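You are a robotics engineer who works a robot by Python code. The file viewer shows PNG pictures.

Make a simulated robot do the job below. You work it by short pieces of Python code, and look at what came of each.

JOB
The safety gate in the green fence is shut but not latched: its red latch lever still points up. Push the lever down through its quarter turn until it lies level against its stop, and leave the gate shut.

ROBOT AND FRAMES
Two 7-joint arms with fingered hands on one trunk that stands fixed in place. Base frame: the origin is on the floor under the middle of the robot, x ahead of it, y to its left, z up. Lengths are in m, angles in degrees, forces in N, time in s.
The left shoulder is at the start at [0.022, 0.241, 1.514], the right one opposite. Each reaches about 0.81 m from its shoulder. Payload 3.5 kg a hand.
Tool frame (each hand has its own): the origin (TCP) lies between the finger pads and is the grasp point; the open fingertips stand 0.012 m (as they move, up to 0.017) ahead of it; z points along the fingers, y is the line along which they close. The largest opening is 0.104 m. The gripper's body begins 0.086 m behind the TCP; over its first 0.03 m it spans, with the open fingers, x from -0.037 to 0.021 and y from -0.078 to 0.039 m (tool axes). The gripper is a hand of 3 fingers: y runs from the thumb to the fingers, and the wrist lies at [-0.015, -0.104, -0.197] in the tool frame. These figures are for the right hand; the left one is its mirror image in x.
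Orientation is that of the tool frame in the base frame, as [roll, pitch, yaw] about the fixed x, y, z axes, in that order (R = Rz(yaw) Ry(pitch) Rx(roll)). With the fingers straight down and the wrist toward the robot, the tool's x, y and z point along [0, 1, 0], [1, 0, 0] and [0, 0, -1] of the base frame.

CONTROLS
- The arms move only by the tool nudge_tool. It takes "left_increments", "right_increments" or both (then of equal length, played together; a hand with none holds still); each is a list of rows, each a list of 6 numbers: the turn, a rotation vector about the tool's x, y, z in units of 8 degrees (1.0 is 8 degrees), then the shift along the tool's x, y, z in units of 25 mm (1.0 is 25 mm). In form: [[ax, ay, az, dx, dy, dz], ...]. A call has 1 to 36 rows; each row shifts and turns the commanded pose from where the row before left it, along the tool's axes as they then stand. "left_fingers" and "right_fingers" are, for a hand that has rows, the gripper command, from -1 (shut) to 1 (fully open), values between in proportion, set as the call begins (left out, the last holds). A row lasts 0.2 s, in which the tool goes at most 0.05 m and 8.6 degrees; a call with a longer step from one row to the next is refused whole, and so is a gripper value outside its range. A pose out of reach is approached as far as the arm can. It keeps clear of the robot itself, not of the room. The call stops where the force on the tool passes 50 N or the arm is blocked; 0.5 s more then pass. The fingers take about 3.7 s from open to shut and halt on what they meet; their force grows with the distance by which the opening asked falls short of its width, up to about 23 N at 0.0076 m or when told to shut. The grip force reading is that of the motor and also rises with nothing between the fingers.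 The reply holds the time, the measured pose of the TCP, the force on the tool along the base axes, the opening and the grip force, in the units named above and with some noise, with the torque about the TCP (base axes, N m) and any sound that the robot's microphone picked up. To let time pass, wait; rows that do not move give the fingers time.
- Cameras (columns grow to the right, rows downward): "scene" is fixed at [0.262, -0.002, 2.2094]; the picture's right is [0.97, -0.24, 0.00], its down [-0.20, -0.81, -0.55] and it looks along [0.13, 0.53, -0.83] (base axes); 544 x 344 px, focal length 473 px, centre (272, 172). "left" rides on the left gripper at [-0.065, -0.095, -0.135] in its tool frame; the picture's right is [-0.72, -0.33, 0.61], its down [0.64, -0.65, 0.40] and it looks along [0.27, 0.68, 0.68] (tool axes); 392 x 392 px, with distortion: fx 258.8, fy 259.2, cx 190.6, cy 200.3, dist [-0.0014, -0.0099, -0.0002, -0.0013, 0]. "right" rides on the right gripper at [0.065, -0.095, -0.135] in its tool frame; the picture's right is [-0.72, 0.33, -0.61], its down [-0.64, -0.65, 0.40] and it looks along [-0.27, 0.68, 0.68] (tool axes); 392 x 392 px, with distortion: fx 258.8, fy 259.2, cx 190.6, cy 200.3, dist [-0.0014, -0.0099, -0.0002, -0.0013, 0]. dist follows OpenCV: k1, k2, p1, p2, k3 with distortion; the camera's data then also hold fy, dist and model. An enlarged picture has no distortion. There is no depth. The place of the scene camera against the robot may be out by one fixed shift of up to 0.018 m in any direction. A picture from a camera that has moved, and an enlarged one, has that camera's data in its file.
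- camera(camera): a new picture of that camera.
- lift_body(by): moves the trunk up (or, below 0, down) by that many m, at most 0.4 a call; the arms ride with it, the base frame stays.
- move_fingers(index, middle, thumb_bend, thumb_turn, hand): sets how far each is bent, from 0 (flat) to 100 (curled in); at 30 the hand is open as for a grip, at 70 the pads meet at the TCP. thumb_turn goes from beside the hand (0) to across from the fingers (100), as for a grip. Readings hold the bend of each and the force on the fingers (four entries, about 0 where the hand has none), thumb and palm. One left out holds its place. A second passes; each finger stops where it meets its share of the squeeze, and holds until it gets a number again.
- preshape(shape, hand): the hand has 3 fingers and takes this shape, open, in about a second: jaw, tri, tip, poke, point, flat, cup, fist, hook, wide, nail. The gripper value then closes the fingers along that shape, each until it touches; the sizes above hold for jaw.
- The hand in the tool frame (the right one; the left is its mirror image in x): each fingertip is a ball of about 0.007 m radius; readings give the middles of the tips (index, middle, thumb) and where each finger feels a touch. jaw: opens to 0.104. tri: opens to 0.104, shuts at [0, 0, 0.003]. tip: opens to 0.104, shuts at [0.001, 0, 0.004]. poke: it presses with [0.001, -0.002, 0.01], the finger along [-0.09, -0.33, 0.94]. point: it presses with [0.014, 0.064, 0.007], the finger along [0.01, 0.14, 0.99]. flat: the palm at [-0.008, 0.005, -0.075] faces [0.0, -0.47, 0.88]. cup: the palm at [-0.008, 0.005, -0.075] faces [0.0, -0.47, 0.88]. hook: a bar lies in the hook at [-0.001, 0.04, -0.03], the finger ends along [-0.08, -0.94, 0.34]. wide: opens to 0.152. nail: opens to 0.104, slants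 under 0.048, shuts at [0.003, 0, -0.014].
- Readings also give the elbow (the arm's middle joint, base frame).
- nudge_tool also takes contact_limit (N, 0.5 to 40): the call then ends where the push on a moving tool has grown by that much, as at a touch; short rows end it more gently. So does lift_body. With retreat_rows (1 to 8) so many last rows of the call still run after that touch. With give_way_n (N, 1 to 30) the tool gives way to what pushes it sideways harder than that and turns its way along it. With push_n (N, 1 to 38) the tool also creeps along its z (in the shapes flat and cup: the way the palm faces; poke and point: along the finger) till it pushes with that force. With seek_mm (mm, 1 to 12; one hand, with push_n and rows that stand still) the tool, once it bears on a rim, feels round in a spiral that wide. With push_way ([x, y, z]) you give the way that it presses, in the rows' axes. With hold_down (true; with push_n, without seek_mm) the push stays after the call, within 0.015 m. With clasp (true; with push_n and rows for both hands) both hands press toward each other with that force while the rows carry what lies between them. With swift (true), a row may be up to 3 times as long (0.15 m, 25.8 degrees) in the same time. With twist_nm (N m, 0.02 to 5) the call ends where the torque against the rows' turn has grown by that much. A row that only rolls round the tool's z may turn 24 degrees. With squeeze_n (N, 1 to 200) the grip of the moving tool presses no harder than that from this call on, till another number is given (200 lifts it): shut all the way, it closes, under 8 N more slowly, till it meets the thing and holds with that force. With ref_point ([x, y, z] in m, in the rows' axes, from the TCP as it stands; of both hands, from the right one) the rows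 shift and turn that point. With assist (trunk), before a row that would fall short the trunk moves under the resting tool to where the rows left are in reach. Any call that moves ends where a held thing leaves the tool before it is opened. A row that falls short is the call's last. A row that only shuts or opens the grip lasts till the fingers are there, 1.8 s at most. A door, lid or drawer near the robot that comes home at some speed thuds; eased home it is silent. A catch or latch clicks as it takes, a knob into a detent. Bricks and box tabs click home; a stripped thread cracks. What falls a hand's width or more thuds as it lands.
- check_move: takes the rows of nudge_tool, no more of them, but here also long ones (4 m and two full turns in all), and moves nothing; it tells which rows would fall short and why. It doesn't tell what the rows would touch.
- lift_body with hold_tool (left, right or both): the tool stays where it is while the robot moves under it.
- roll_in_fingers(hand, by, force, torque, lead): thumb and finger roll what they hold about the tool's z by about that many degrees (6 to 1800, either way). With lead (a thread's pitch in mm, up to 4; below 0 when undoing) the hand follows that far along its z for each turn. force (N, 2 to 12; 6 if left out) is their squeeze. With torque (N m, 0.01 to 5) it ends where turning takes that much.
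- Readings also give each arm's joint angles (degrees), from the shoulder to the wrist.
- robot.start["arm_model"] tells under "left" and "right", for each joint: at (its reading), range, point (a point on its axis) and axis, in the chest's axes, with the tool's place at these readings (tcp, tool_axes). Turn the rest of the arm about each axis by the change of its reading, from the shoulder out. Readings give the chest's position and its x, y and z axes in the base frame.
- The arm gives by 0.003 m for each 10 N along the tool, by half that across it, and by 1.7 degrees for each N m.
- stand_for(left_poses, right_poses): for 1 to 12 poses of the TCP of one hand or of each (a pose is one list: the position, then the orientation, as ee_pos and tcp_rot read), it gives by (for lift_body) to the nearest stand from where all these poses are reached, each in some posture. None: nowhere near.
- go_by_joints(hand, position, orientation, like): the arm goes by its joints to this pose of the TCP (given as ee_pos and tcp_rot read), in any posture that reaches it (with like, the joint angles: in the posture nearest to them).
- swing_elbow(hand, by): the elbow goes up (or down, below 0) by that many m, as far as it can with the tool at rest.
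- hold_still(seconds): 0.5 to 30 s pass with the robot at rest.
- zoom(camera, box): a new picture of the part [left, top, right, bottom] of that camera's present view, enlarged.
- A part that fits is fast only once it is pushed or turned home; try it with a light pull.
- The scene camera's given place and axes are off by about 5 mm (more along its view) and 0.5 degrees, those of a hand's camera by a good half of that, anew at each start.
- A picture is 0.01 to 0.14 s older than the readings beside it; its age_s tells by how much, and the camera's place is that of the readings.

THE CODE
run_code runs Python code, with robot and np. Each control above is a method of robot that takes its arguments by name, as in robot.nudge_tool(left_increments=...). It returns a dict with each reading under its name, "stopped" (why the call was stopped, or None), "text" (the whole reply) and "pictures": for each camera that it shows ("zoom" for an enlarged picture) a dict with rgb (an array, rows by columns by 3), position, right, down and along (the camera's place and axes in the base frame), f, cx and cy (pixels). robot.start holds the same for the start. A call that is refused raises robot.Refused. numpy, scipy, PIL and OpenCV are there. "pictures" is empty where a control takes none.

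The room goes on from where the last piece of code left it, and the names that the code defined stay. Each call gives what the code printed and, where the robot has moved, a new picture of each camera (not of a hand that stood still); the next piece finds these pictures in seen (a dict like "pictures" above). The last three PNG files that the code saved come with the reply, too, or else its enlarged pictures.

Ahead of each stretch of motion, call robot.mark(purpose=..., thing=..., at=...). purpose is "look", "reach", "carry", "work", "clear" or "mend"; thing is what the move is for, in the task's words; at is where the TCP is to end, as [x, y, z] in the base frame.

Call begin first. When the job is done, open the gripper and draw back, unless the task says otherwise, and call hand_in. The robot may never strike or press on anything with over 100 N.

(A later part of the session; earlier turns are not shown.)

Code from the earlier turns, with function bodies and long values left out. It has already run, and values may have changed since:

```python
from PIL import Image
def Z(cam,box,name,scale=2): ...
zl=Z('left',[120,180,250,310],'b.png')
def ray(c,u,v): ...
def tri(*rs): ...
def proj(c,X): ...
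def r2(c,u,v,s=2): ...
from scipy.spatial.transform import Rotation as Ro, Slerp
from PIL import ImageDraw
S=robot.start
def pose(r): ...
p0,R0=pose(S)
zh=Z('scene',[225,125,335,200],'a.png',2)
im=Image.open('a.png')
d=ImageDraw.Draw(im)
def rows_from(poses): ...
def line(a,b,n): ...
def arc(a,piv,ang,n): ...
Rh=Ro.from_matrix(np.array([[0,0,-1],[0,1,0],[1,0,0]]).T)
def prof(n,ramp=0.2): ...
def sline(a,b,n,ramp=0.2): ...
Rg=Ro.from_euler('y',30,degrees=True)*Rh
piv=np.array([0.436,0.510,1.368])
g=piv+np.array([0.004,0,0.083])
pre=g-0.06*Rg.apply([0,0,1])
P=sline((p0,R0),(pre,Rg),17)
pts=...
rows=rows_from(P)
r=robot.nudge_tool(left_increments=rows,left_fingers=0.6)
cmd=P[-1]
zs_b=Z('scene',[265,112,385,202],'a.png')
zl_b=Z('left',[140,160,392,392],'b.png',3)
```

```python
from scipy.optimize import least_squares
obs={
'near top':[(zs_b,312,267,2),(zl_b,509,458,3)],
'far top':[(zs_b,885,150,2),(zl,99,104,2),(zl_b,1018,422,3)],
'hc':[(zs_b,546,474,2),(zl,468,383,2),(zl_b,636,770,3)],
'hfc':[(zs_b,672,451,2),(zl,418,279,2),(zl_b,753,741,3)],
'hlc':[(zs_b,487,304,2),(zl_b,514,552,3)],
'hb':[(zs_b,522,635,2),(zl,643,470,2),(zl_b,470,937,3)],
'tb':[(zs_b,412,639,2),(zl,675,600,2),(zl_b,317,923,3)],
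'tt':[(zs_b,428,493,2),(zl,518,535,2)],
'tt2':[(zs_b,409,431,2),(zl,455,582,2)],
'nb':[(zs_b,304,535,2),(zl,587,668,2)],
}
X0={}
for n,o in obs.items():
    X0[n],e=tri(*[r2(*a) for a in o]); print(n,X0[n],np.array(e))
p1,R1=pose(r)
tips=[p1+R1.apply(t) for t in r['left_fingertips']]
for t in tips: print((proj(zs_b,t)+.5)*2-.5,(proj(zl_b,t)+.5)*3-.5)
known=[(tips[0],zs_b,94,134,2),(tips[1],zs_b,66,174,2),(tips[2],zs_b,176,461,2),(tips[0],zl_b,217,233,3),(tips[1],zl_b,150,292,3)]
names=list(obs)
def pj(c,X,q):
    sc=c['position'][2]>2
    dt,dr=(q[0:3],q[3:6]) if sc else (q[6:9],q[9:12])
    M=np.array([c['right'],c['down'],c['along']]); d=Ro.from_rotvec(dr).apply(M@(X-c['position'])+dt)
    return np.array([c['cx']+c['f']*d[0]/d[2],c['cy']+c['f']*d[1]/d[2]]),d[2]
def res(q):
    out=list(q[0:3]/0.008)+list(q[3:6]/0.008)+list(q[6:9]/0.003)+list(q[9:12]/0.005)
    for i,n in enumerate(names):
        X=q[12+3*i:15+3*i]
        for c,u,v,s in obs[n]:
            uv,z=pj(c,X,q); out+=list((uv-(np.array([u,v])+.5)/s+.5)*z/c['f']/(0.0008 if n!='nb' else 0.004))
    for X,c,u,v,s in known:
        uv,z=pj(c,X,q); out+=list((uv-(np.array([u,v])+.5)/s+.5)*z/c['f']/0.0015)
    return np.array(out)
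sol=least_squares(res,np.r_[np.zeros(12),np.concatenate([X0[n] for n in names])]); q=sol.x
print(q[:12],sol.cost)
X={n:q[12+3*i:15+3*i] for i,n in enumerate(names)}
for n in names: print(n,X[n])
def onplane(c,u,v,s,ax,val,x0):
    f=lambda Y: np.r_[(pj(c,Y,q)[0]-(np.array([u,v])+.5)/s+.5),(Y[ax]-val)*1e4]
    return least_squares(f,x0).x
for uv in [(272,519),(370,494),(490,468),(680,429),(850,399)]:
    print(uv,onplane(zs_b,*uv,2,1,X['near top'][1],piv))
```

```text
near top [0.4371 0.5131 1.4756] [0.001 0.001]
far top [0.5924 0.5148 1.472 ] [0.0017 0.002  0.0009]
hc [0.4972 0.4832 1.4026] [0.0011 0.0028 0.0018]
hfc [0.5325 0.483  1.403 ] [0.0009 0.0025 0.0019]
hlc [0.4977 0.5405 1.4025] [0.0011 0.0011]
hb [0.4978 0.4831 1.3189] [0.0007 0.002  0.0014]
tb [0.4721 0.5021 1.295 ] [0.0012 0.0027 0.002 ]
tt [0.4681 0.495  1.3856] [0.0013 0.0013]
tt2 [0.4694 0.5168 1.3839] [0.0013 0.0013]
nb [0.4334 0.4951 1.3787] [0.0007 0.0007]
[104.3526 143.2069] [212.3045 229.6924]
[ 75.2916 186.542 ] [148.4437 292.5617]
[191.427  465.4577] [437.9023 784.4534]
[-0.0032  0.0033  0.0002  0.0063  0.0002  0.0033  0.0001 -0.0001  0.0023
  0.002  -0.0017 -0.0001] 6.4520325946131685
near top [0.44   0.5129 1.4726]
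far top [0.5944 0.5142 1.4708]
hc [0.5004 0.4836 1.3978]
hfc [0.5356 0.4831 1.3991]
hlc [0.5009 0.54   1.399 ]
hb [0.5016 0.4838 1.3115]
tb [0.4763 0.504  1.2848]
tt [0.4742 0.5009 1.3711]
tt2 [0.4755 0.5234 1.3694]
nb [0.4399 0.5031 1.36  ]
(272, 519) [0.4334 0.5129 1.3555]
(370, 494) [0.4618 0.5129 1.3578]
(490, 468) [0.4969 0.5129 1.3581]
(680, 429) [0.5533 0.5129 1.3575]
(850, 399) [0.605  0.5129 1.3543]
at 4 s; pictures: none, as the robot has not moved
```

```python
piv=np.array([0.440,0.5125,1.356])
g=piv+np.array([0.0045,0,0.088])
robot.mark(purpose='reach',thing='red latch lever',at=[float(x) for x in g])
P=sline(cmd,(g,Rg),7,0.3)
print(robot.check_move(left_increments=rows_from(P+arc((g,Rg),piv,94,13)[1:]))['text'])
r=robot.nudge_tool(left_increments=rows_from(P),left_fingers=-0.25)
cmd=P[-1]
def show(r):
    print(r['stopped']); print('\n'.join(l for l in r['text'].split('\n') if not l.startswith(('right_','chest axes','trunk'))))
show(r)
zs_c=Z('scene',[265,112,385,202],'a.png')
zl_c=Z('left',[120,160,320,360],'b.png',2)
```

```text
every row is in reach
left fingertips at the last pose, as now bent (base frame): [[0.45, 0.417, 1.398], [0.442, 0.432, 1.398], [0.446, 0.429, 1.301]]
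None
time_s: 5.7
left_ee_pos: [0.445, 0.512, 1.4431]
left_tcp_rot: [180.0, 60.1, 179.9]
left_wrist_force: [0.8, 0.1, -0.3]
left_torque: [0.02, 0.0, 0.01]
left_finger_gap: 0.0388
left_finger_force: 0.2
left_shape: jaw
left_bend: [55.0, 55.0, 56.0, 100.0]
left_finger forces: [0.1, 0.0, 0.0, 0.0, 0.0, 0.0]
left_fingertips: [[-0.0061, 0.0269, 0.0034], [0.0112, 0.0258, 0.0033], [-0.0001, -0.028, 0.003]]
left_joint angles: [11.2, 46.4, 20.7, 130.5, 10.4, -94.4, 107.2]
left_elbow: [0.0867, 0.4632, 1.3206]
left joints allow a turn about the tool's z of: [360.0, -60.0]
chest position: [0.0009, -0.0001, 1.5132]
a.png {'position': array([ 0.262 , -0.002 ,  2.2094]), 'right': array([ 0.9696, -0.2446,  0.    ]), 'down': array([-0.204 , -0.8087, -0.5517]), 'along': array([ 0.1349,  0.5349, -0.834 ]), 'f': 1806.3, 'cx': 69.4, 'cy': 229.3, 'age_s': 0.103} (344, 544, 3)
b.png {'position': array([0.3603, 0.4161, 1.5663]), 'right': array([ 0.8906, -0.3283,  0.3147]), 'down': array([ 0.028 , -0.6511, -0.7584]), 'along': array([ 0.4538,  0.6843, -0.5707]), 'f': 504.6, 'cx': 137.6, 'cy': 78.7, 'age_s': 0.094} (392, 392, 3)
at 6 s; pictures: scene, left, a.png, b.png
```

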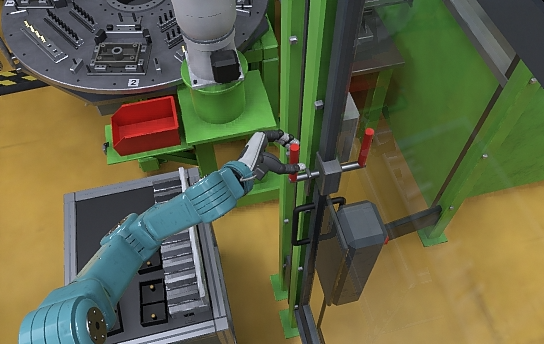

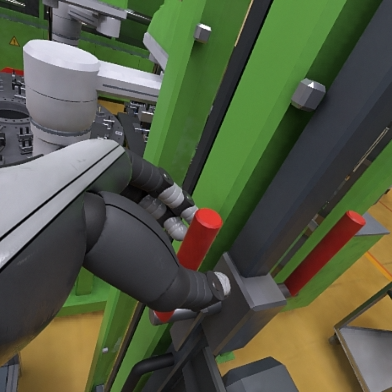

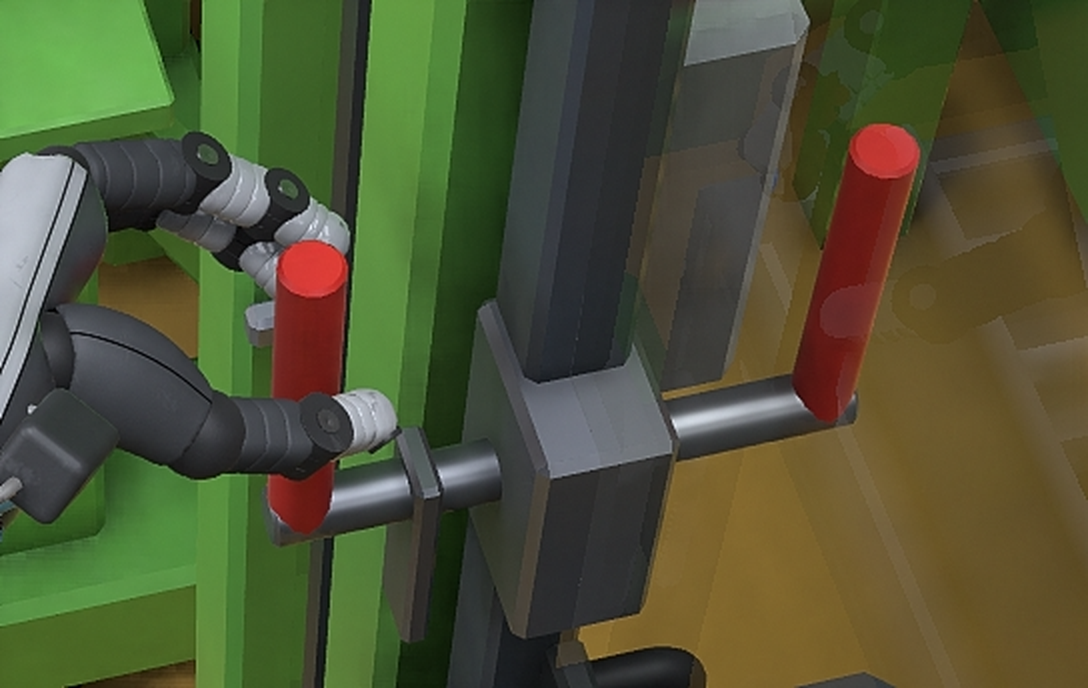

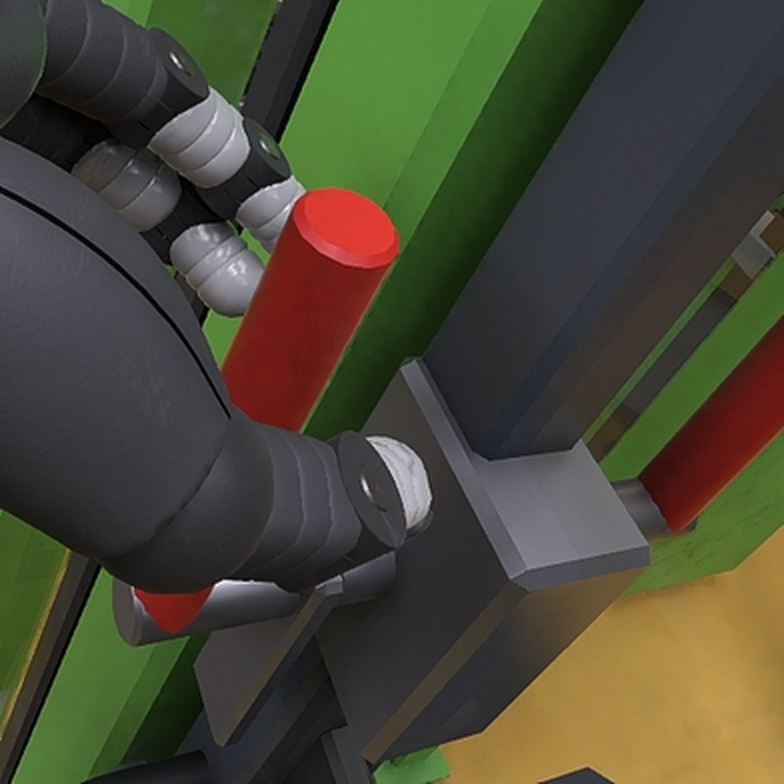

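```python
obs['near top'].append((zl_c,348,223,2)); obs['hc'].append((zl_c,521,581,2)); obs['hfc'].append((zl_c,647,556,2)); obs['hlc'].append((zl_c,411,361,2)); obs['hb'].append((zl_c,369,762,2)); obs['tb'].append((zl_c,222,742,2)); obs['nb'].append((zl_c,173,634,2)); obs['tt'].append((zl_c,329,587,2))
sol=least_squares(res,q); q=sol.x; print(q[:12],sol.cost)
X={n:q[12+3*i:15+3*i] for i,n in enumerate(names)}
for n in names: print(n,X[n])
for c,uv in [(zs_b,(272,519)),(zs_b,(370,494)),(zl_c,(125,612)),(zl_c,(240,602))]:
    print(uv,onplane(c,*uv,2,1,X['near top'][1],piv))
if np.linalg.norm(X['near top'][:2]-piv[:2])<0.003:
    r=robot.nudge_tool(left_increments=[[0]*6],left_fingers=-1,squeeze_n=12)
    show(r)
    Z('scene',[265,112,385,202],'a.png');Z('left',[120,160,320,360],'b.png',2)
```

```text
[-0.0041  0.0043  0.0022  0.0074  0.0009  0.0017  0.0017  0.0001  0.0022
  0.0026 -0.0064 -0.0006] 12.492018775177797
near top [0.4408 0.5135 1.4718]
far top [0.5951 0.5142 1.4703]
hc [0.5009 0.4837 1.3973]
hfc [0.5361 0.4829 1.3985]
hlc [0.5013 0.5399 1.3989]
hb [0.5014 0.4831 1.3113]
tb [0.4763 0.5041 1.2838]
tt [0.4749 0.5019 1.3693]
tt2 [0.4758 0.5235 1.3687]
nb [0.4401 0.5031 1.3597]
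(272, 519) [0.4338 0.5135 1.354 ]
(370, 494) [0.4623 0.5135 1.3562]
(125, 612) [0.4341 0.5135 1.3513]
(240, 602) [0.4645 0.5135 1.3452]
None
time_s: 7.7
left_ee_pos: [0.4451, 0.5112, 1.4424]
left_tcp_rot: [179.7, 60.1, 179.6]
left_wrist_force: [2.4, -0.9, -0.1]
left_mean force: [0.62, 0.12, -0.04]
left_torque: [0.02, 0.0, 0.01]
left_finger_gap: 0.0077
left_finger_force: 11.8
left_shape: jaw
left_bend: [70.0, 65.0, 67.0, 100.0]
left_finger forces: [6.5, 4.6, 0.0, 0.1, 10.4, 0.1]
left_fingertips: [[-0.0058, 0.007, 0.004], [0.0107, 0.0121, 0.0043], [0.0008, -0.011, 0.0024]]
left_touch: [[-0.0045, 0.0072, -0.0031], [0.0123, 0.0076, 0.003], [0.0007, -0.0074, -0.0024]]
left_joint angles: [11.3, 46.5, 20.5, 130.4, 10.4, -94.3, 107.3]
left_elbow: [0.0885, 0.4664, 1.3224]
left joints allow a turn about the tool's z of: [360.0, -60.0]
chest position: [0.0026, -0.0001, 1.5143]
a.png {'position': array([ 0.262 , -0.002 ,  2.2094]), 'right': array([ 0.9696, -0.2446,  0.    ]), 'down': array([-0.204 , -0.8087, -0.5517]), 'along': array([ 0.1349,  0.5349, -0.834 ]), 'f': 1806.3, 'cx': 69.4, 'cy': 229.3, 'age_s': 0.096} (344, 544, 3)
b.png {'position': array([0.3614, 0.4156, 1.5656]), 'right': array([ 0.8897, -0.3303,  0.3152]), 'down': array([ 0.0268, -0.6514, -0.7583]), 'along': array([ 0.4557,  0.6831, -0.5707]), 'f': 504.6, 'cx': 137.6, 'cy': 78.7, 'age_s': 0.087} (392, 392, 3)
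at 8 s; pictures: scene, left, a.png, b.png
```

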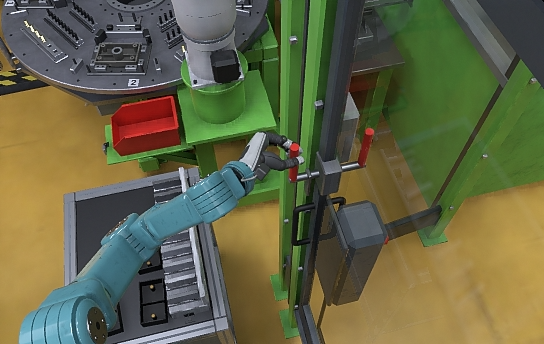

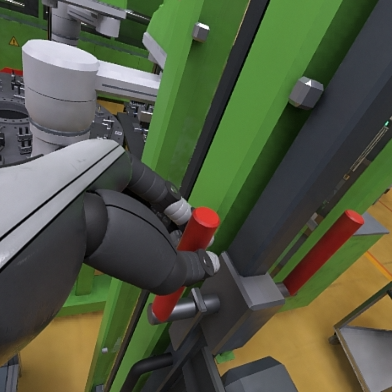

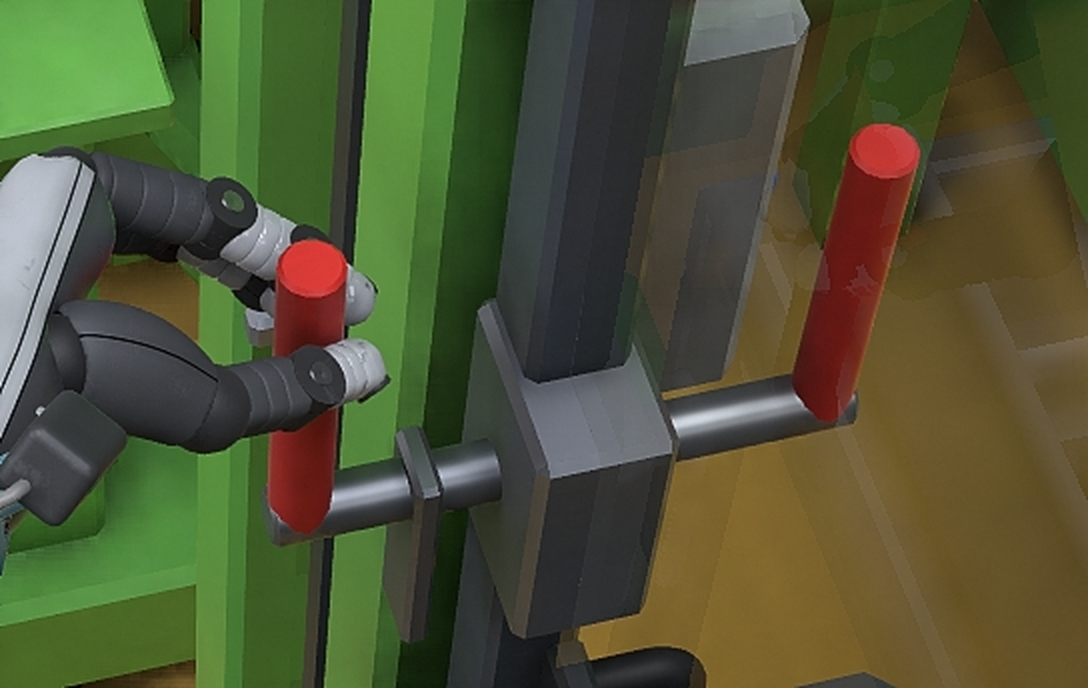

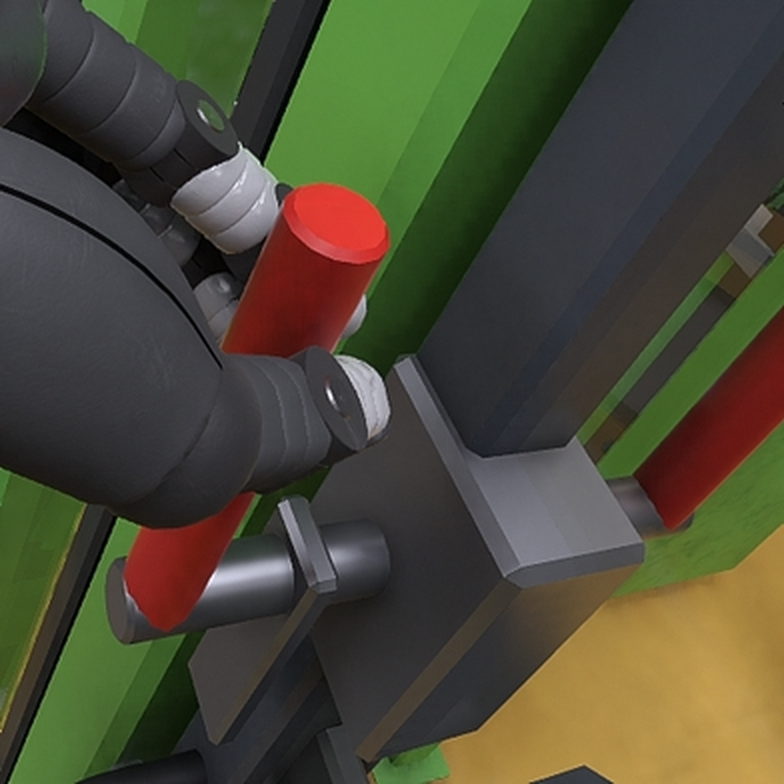

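```python
piv=np.array([0.440,0.5125,1.3545])
A=arc(cmd,piv,84,14)
endp=arc(cmd,piv,90,1)[-1][0]
robot.mark(purpose='work',thing='red latch lever',at=[float(x) for x in endp])
r=robot.nudge_tool(left_increments=rows_from(A),contact_limit=18)
show(r)
zs_d=Z('scene',[265,122,395,222],'a.png');zl_d=Z('left',[100,140,350,390],'b.png',2)
```

```text
None
time_s: 13.5
left_ee_pos: [0.4461, 0.4258, 1.3639]
left_tcp_rot: [93.1, 5.1, 120.3]
left_wrist_force: [4.4, 7.2, 1.6]
left_torque: [0.07, -0.01, -0.05]
left_finger_gap: 0.0061
left_finger_force: 12.2
left_shape: jaw
left_bend: [70.0, 65.0, 68.0, 100.0]
left_finger forces: [6.1, 6.7, 0.0, 0.0, 9.5, 0.1]
left_fingertips: [[-0.0058, 0.007, 0.004], [0.0116, 0.0139, 0.0038], [0.0008, -0.011, 0.0024]]
left_touch: [[-0.005, 0.007, -0.0046], [0.0124, 0.0093, 0.0029], [0.0011, -0.0083, -0.0026]]
left_joint angles: [-2.7, 54.3, -27.8, 115.8, -82.4, -78.6, 113.2]
left_elbow: [0.0371, 0.477, 1.3207]
left joints allow a turn about the tool's z of: [260.0, -180.0]
chest position: [0.0014, 0.0008, 1.5143]
a.png {'position': array([ 0.262 , -0.002 ,  2.2094]), 'right': array([ 0.9696, -0.2446,  0.    ]), 'down': array([-0.204 , -0.8087, -0.5517]), 'along': array([ 0.1349,  0.5349, -0.834 ]), 'f': 1625.6, 'cx': 72.5, 'cy': 172.0, 'age_s': 0.08} (344, 544, 3)
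b.png {'position': array([0.3637, 0.2935, 1.281 ]), 'right': array([ 0.8913, -0.3453, -0.2937]), 'down': array([ 0.0251,  0.6846, -0.7285]), 'along': array([0.4527, 0.642 , 0.6188]), 'f': 401.9, 'cx': 140.9, 'cy': 94.0, 'age_s': 0.104} (392, 392, 3)
at 13 s; pictures: scene, left, a.png, b.png
```

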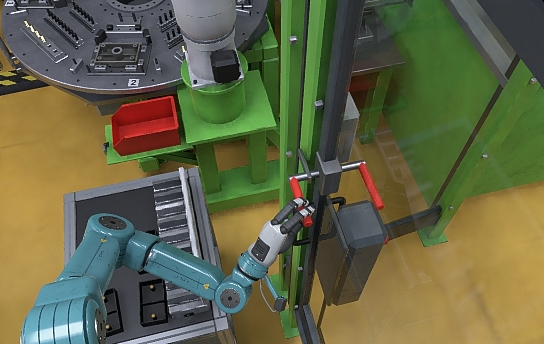

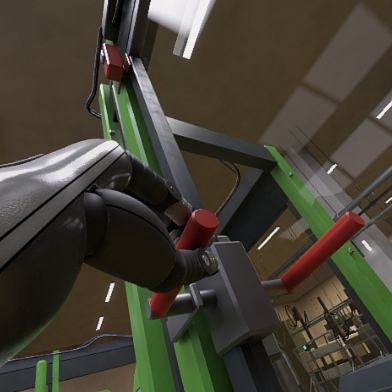

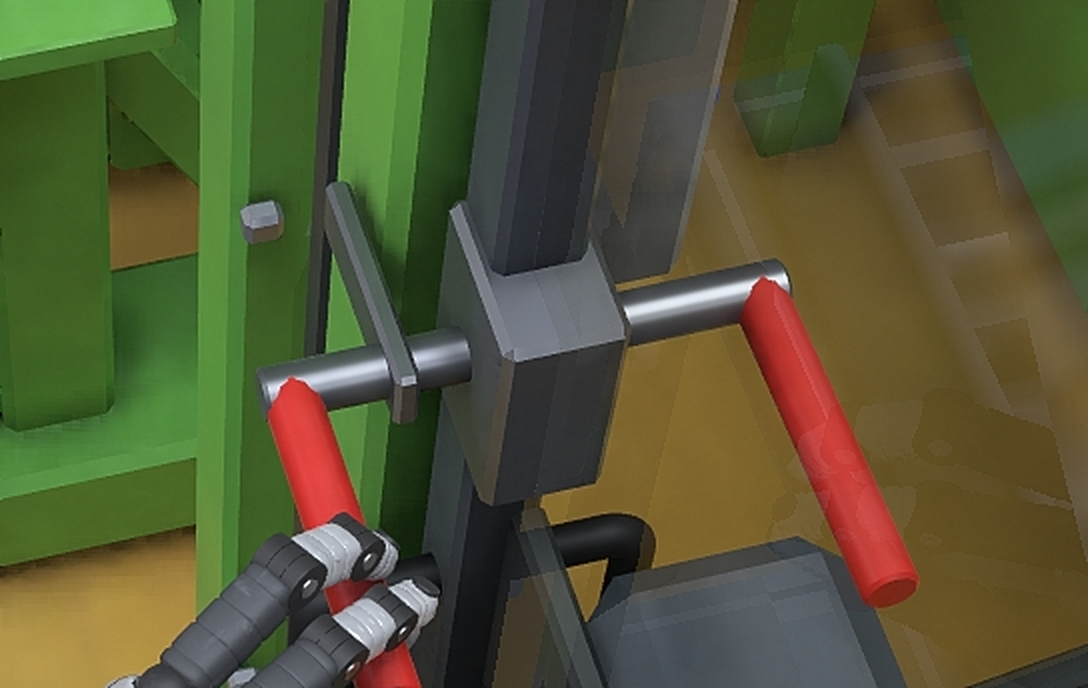

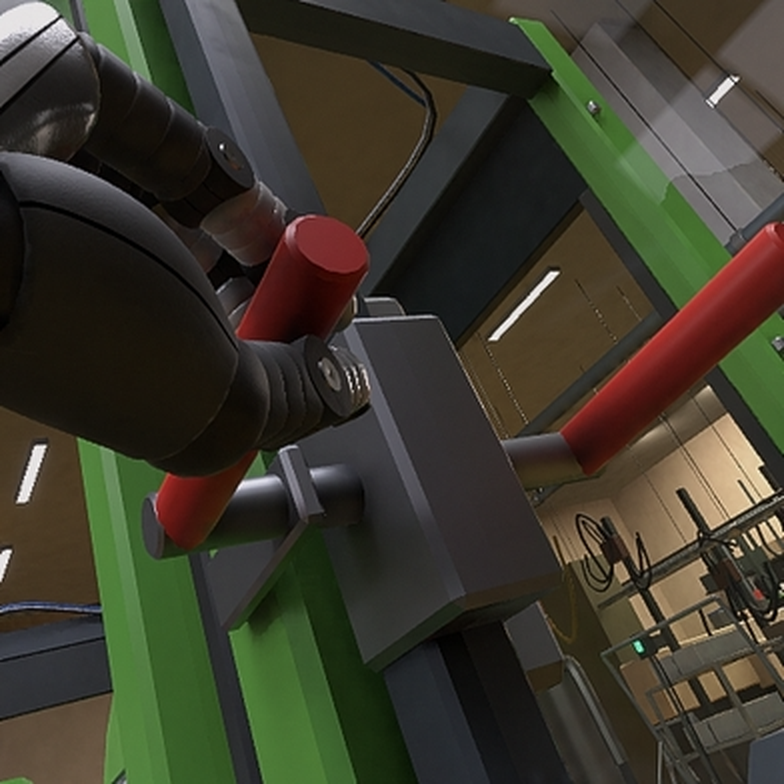

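```python
cmd=A[-1]
A2=arc(cmd,piv,13,10)
A2=[(p+np.array([0.0003,0.0008,0])*min(1,i/4),R) for i,(p,R) in enumerate(A2)]
r=robot.nudge_tool(left_increments=rows_from(A2),contact_limit=7)
show(r)
zs_e=Z('scene',[265,132,395,232],'a.png');zl_e=Z('left',[130,150,380,380],'b.png',3)
def overlay(c,name,s,angs=(90,)):
    im=Image.open(name);d=ImageDraw.Draw(im)
    for n in('near top','far top'):
        pv=np.array([X[n][0],X[n][1],1.3545])
        for a in angs:
            T=pv+Ro.from_euler('x',a,degrees=True).apply(X[n]-pv)
            d.line([tuple((pj(c,Y,q)[0]+.5)*s-.5) for Y in(pv,T)],fill='yellow')
    im.save(name)
overlay(zs_e,'a.png',2);overlay(zl_e,'b.png',3)
```

```text
stopped in row 7 (left hand): the force on the tool changed by as much as was asked; the commanded pose now lies on the row's line, as far along as the tool got
time_s: 15.3
left_ee_pos: [0.4465, 0.4276, 1.3592]
left_tcp_rot: [89.0, -0.4, 120.2]
left_wrist_force: [3.3, 2.6, 3.7]
left_torque: [0.03, 0.02, 0.0]
left_finger_gap: 0.0057
left_finger_force: 11.7
left_shape: jaw
left_bend: [70.0, 66.0, 68.0, 100.0]
left_finger forces: [6.9, 5.5, 0.0, 0.0, 9.1, 0.0]
left_fingertips: [[-0.007, 0.0074, 0.0035], [0.0107, 0.0135, 0.0044], [-0.0011, -0.01, 0.0031]]
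left_touch: [[-0.0068, 0.0078, -0.0058], [0.0122, 0.0085, 0.0024], [0.0004, -0.0075, -0.0041]]
left_joint angles: [-2.5, 55.0, -29.2, 111.6, -88.4, -78.2, 114.5]
left_elbow: [0.0385, 0.4793, 1.3298]
left joints allow a turn about the tool's z of: [250.0, -180.0]
chest position: [0.0033, 0.0012, 1.5139]
stopped in row 7 (left hand): the force on the tool changed by as much as was asked; the commanded pose now lies on the row's line, as far along as the tool got
a.png {'position': array([ 0.262 , -0.002 ,  2.2094]), 'right': array([ 0.9696, -0.2446,  0.    ]), 'down': array([-0.204 , -0.8087, -0.5517]), 'along': array([ 0.1349,  0.5349, -0.834 ]), 'f': 1625.6, 'cx': 72.5, 'cy': 137.6, 'age_s': 0.1} (344, 544, 3)
b.png {'position': array([0.3639, 0.3051, 1.2625]), 'right': array([ 0.8957, -0.3084, -0.3202]), 'down': array([ 0.0347,  0.7666, -0.6412]), 'along': array([0.4432, 0.5631, 0.6974]), 'f': 400.7, 'cx': 93.7, 'cy': 94.0, 'age_s': 0.091} (392, 392, 3)
at 15 s; pictures: scene, left, a.png, b.png
```

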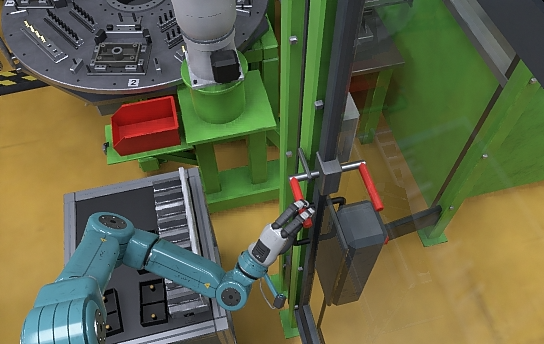

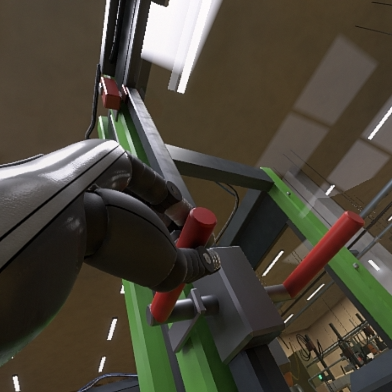

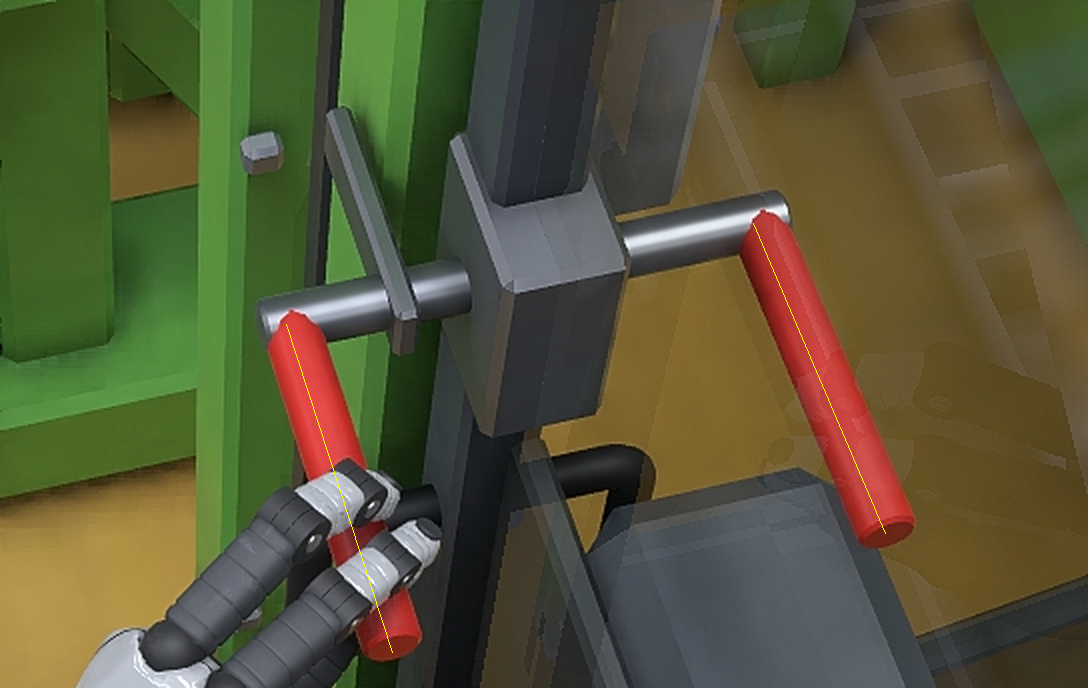

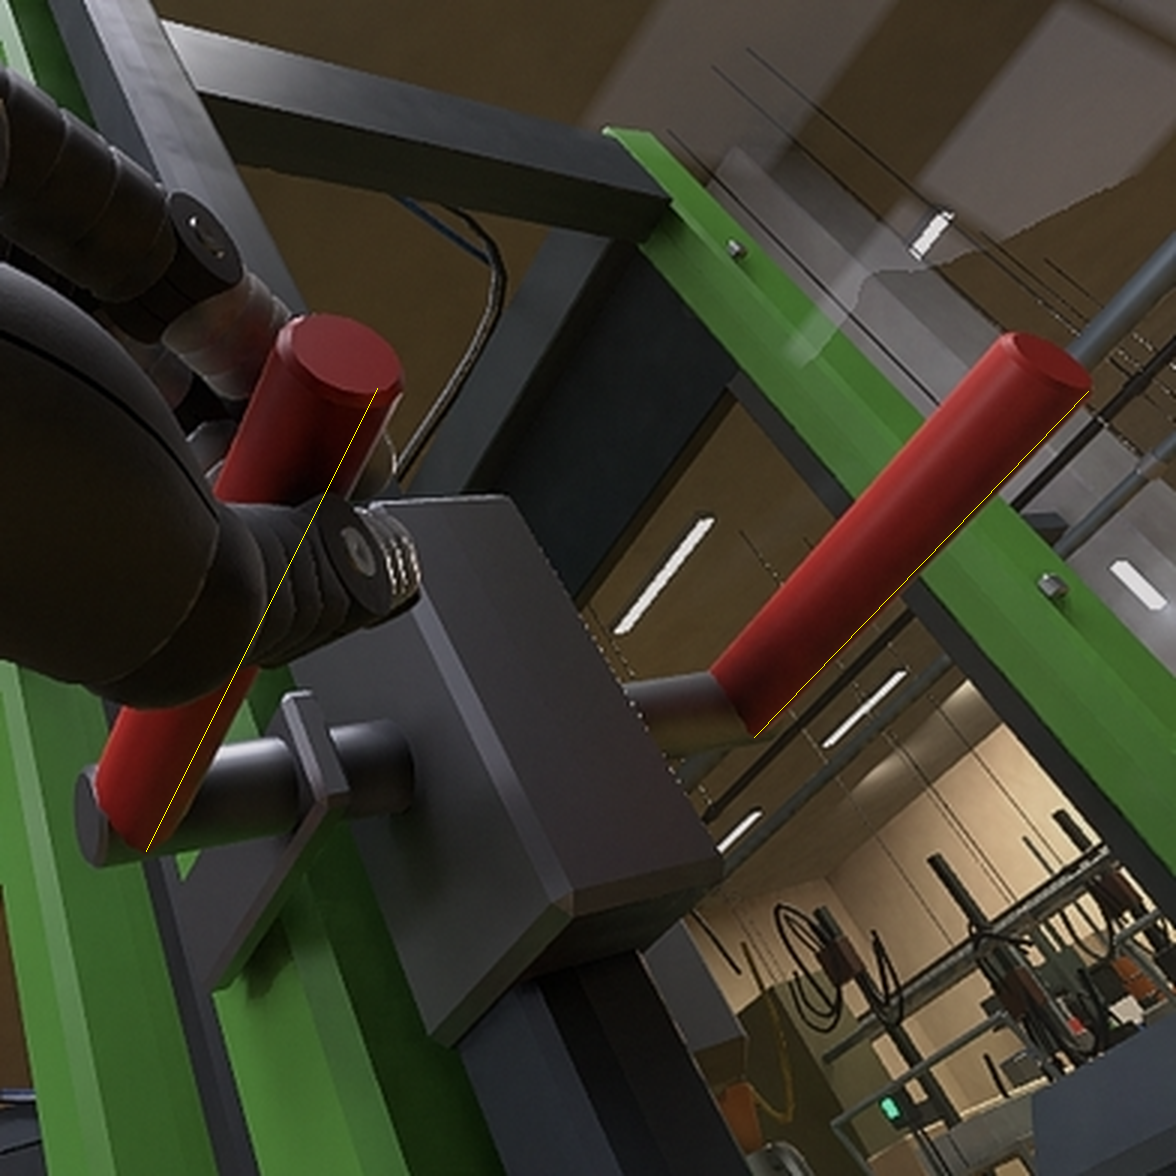

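```python
def ang(c,a,b,s):
    n=np.cross(r2(c,*a,s)[1],r2(c,*b,s)[1]); d=np.cross(n,[1,0,0]); 
    return np.degrees(np.arctan2(-d[1],d[2]))%180
print('far lever',ang(zl_e,(711,672),(1001,339),3),ang(zl_e,(757,737),(1090,389),3))
print('near lever',ang(zl_e,(100,757),(279,331),3),ang(zl_e,(180,826),(402,387),3))
print('tongue',ang(zl_e,(218,991),(336,808),3))
print('housing bottom',ang(zl_e,(428,1030),(554,900),3),'vertical',ang(zl_e,(511,502),(718,850),3),ang(zl_e,(423,589),(573,888),3))
print('tip near',tri(r2(zs_e,393,644,2),r2(zl_e,343,352,3)),'tip far',tri(r2(zs_e,887,531,2),r2(zl_e,1050,359,3)))
print('tip near 84',tri(r2(zs_d,892,590,2),r2(zl_d,790,240,2)))
print('hb',tri(r2(zs_e,490,433,2),r2(zl_e,566,903,3)), 'hc',tri(r2(zs_e,511,288,2),r2(zl_e,380,506,3)))
```

```text
far lever 89.97993765028261 89.96507764542487
near lever 90.54745078023987 89.8811766777229
tongue 90.12242151394504
housing bottom 91.07082911899008 vertical 179.72572960590986 179.27480595369565
tip near (array([0.4387, 0.398 , 1.3628]), [0.0017503159587335714, 0.0017503159587335712]) tip far (array([0.5902, 0.3981, 1.3634]), [0.0007442976033974578, 0.0007442976033976241])
tip near 84 (array([0.5911, 0.3988, 1.3677]), [0.0006898521410944249, 0.0006898521410943588])
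hb (array([0.4978, 0.4826, 1.3208]), [0.0007677764857953157, 0.0007677764857953462]) hc (array([0.4973, 0.4818, 1.4054]), [0.0018931726318762976, 0.0018931726318762866])
at 15 s; pictures: none, as the robot has not moved
```

```python
pc,Rc=pose(r)
back=pc-0.11*Rc.apply([0,0,1])
rows=[[0]*6]+rows_from(sline((pc,Rc),(back,Rc),8,0.3))
c=robot.check_move(left_increments=rows); print(c['text'])
if 'every row is in reach' in c['text']:
    robot.mark(purpose='clear',thing='red latch lever',at=[float(x) for x in back])
    r=robot.nudge_tool(left_increments=rows,left_fingers=1)
    show(r)
    zs_f=Z('scene',[265,132,395,232],'a.png');zl_f=Z('left',[170,180,380,380],'b.png',3)
    overlay(zs_f,'a.png',2)
```

```text
every row is in reach
left fingertips at the last pose, as now bent (base frame): [[0.357, 0.366, 1.364], [0.348, 0.382, 1.37], [0.354, 0.371, 1.347]]
None
time_s: 20.1
left_ee_pos: [0.3507, 0.3694, 1.358]
left_tcp_rot: [89.2, -0.4, 120.1]
left_wrist_force: [1.4, -0.8, 0.3]
left_torque: [-0.02, -0.03, -0.03]
left_finger_gap: 0.1039
left_finger_force: 0.1
left_shape: jaw
left_bend: [30.0, 30.0, 33.0, 97.0]
left_finger forces: [0.0, 0.0, 0.1, 0.0, 0.1, 0.1]
left_fingertips: [[-0.0057, 0.0581, 0.0031], [0.0114, 0.0585, 0.0037], [-0.0002, -0.0599, 0.0025]]
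left_joint angles: [-17.5, 55.0, -32.2, 127.9, -98.7, -88.7, 105.0]
left_elbow: [-0.0103, 0.4772, 1.3293]
left joints allow a turn about the tool's z of: [70.0, -120.0]
chest position: [0.003, 0.0008, 1.5139]
a.png {'position': array([ 0.262 , -0.002 ,  2.2094]), 'right': array([ 0.9696, -0.2446,  0.    ]), 'down': array([-0.204 , -0.8087, -0.5517]), 'along': array([ 0.1349,  0.5349, -0.834 ]), 'f': 1625.6, 'cx': 72.5, 'cy': 137.6, 'age_s': 0.107} (344, 544, 3)
b.png {'position': array([0.2678, 0.2464, 1.2596]), 'right': array([ 0.895 , -0.3086, -0.322 ]), 'down': array([ 0.0337,  0.7666, -0.6413]), 'along': array([0.4447, 0.5631, 0.6966]), 'f': 475.8, 'cx': 37.8, 'cy': 47.2, 'age_s': 0.098} (392, 392, 3)
at 20 s; pictures: scene, left, b.png, a.png
```

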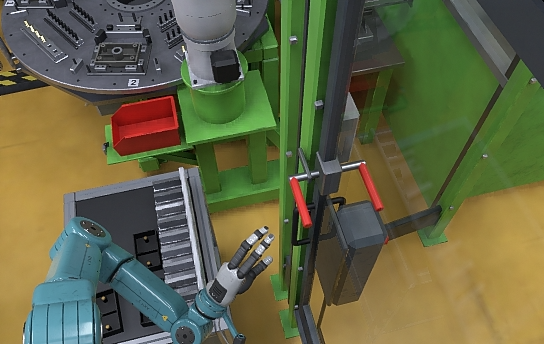

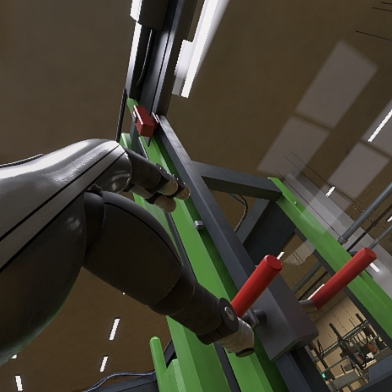

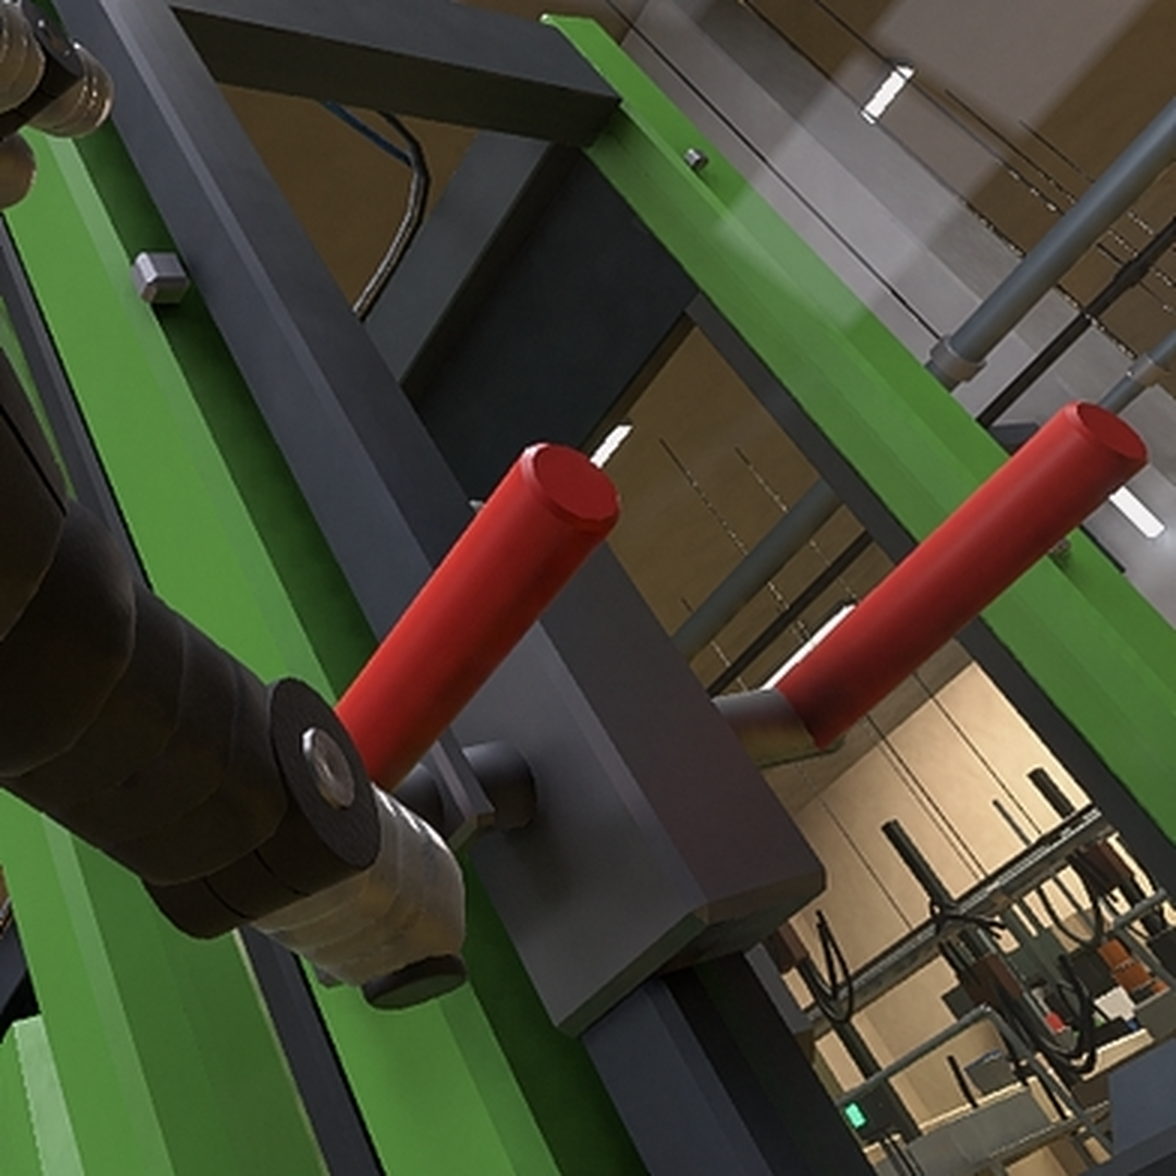

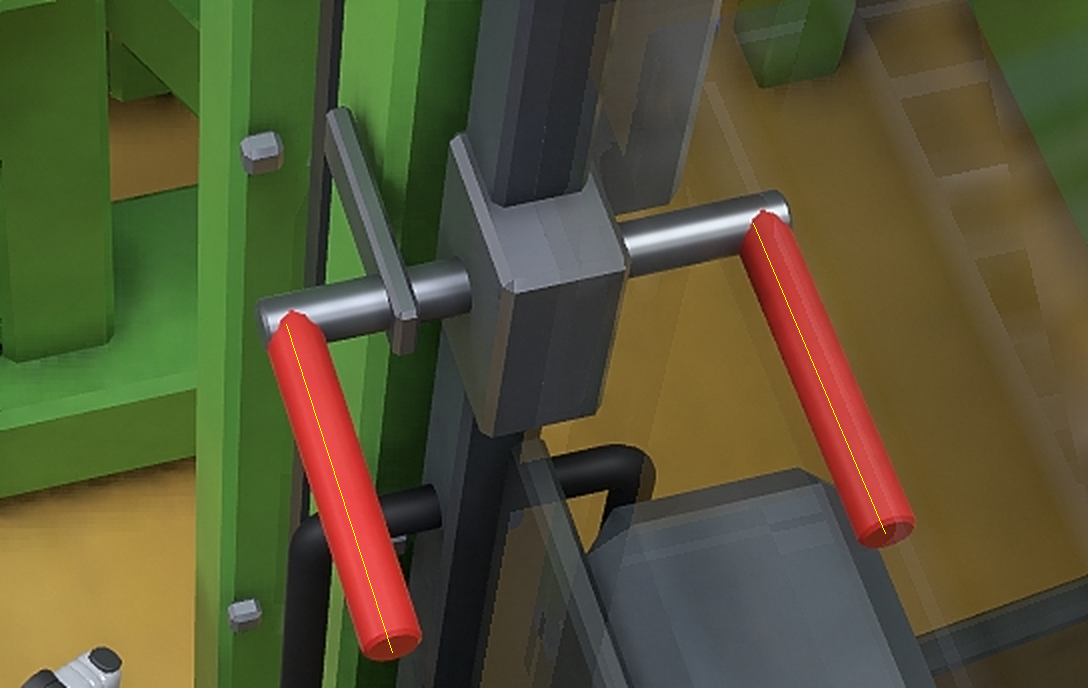

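Request:
hand_in()

```text
Handed in.
```

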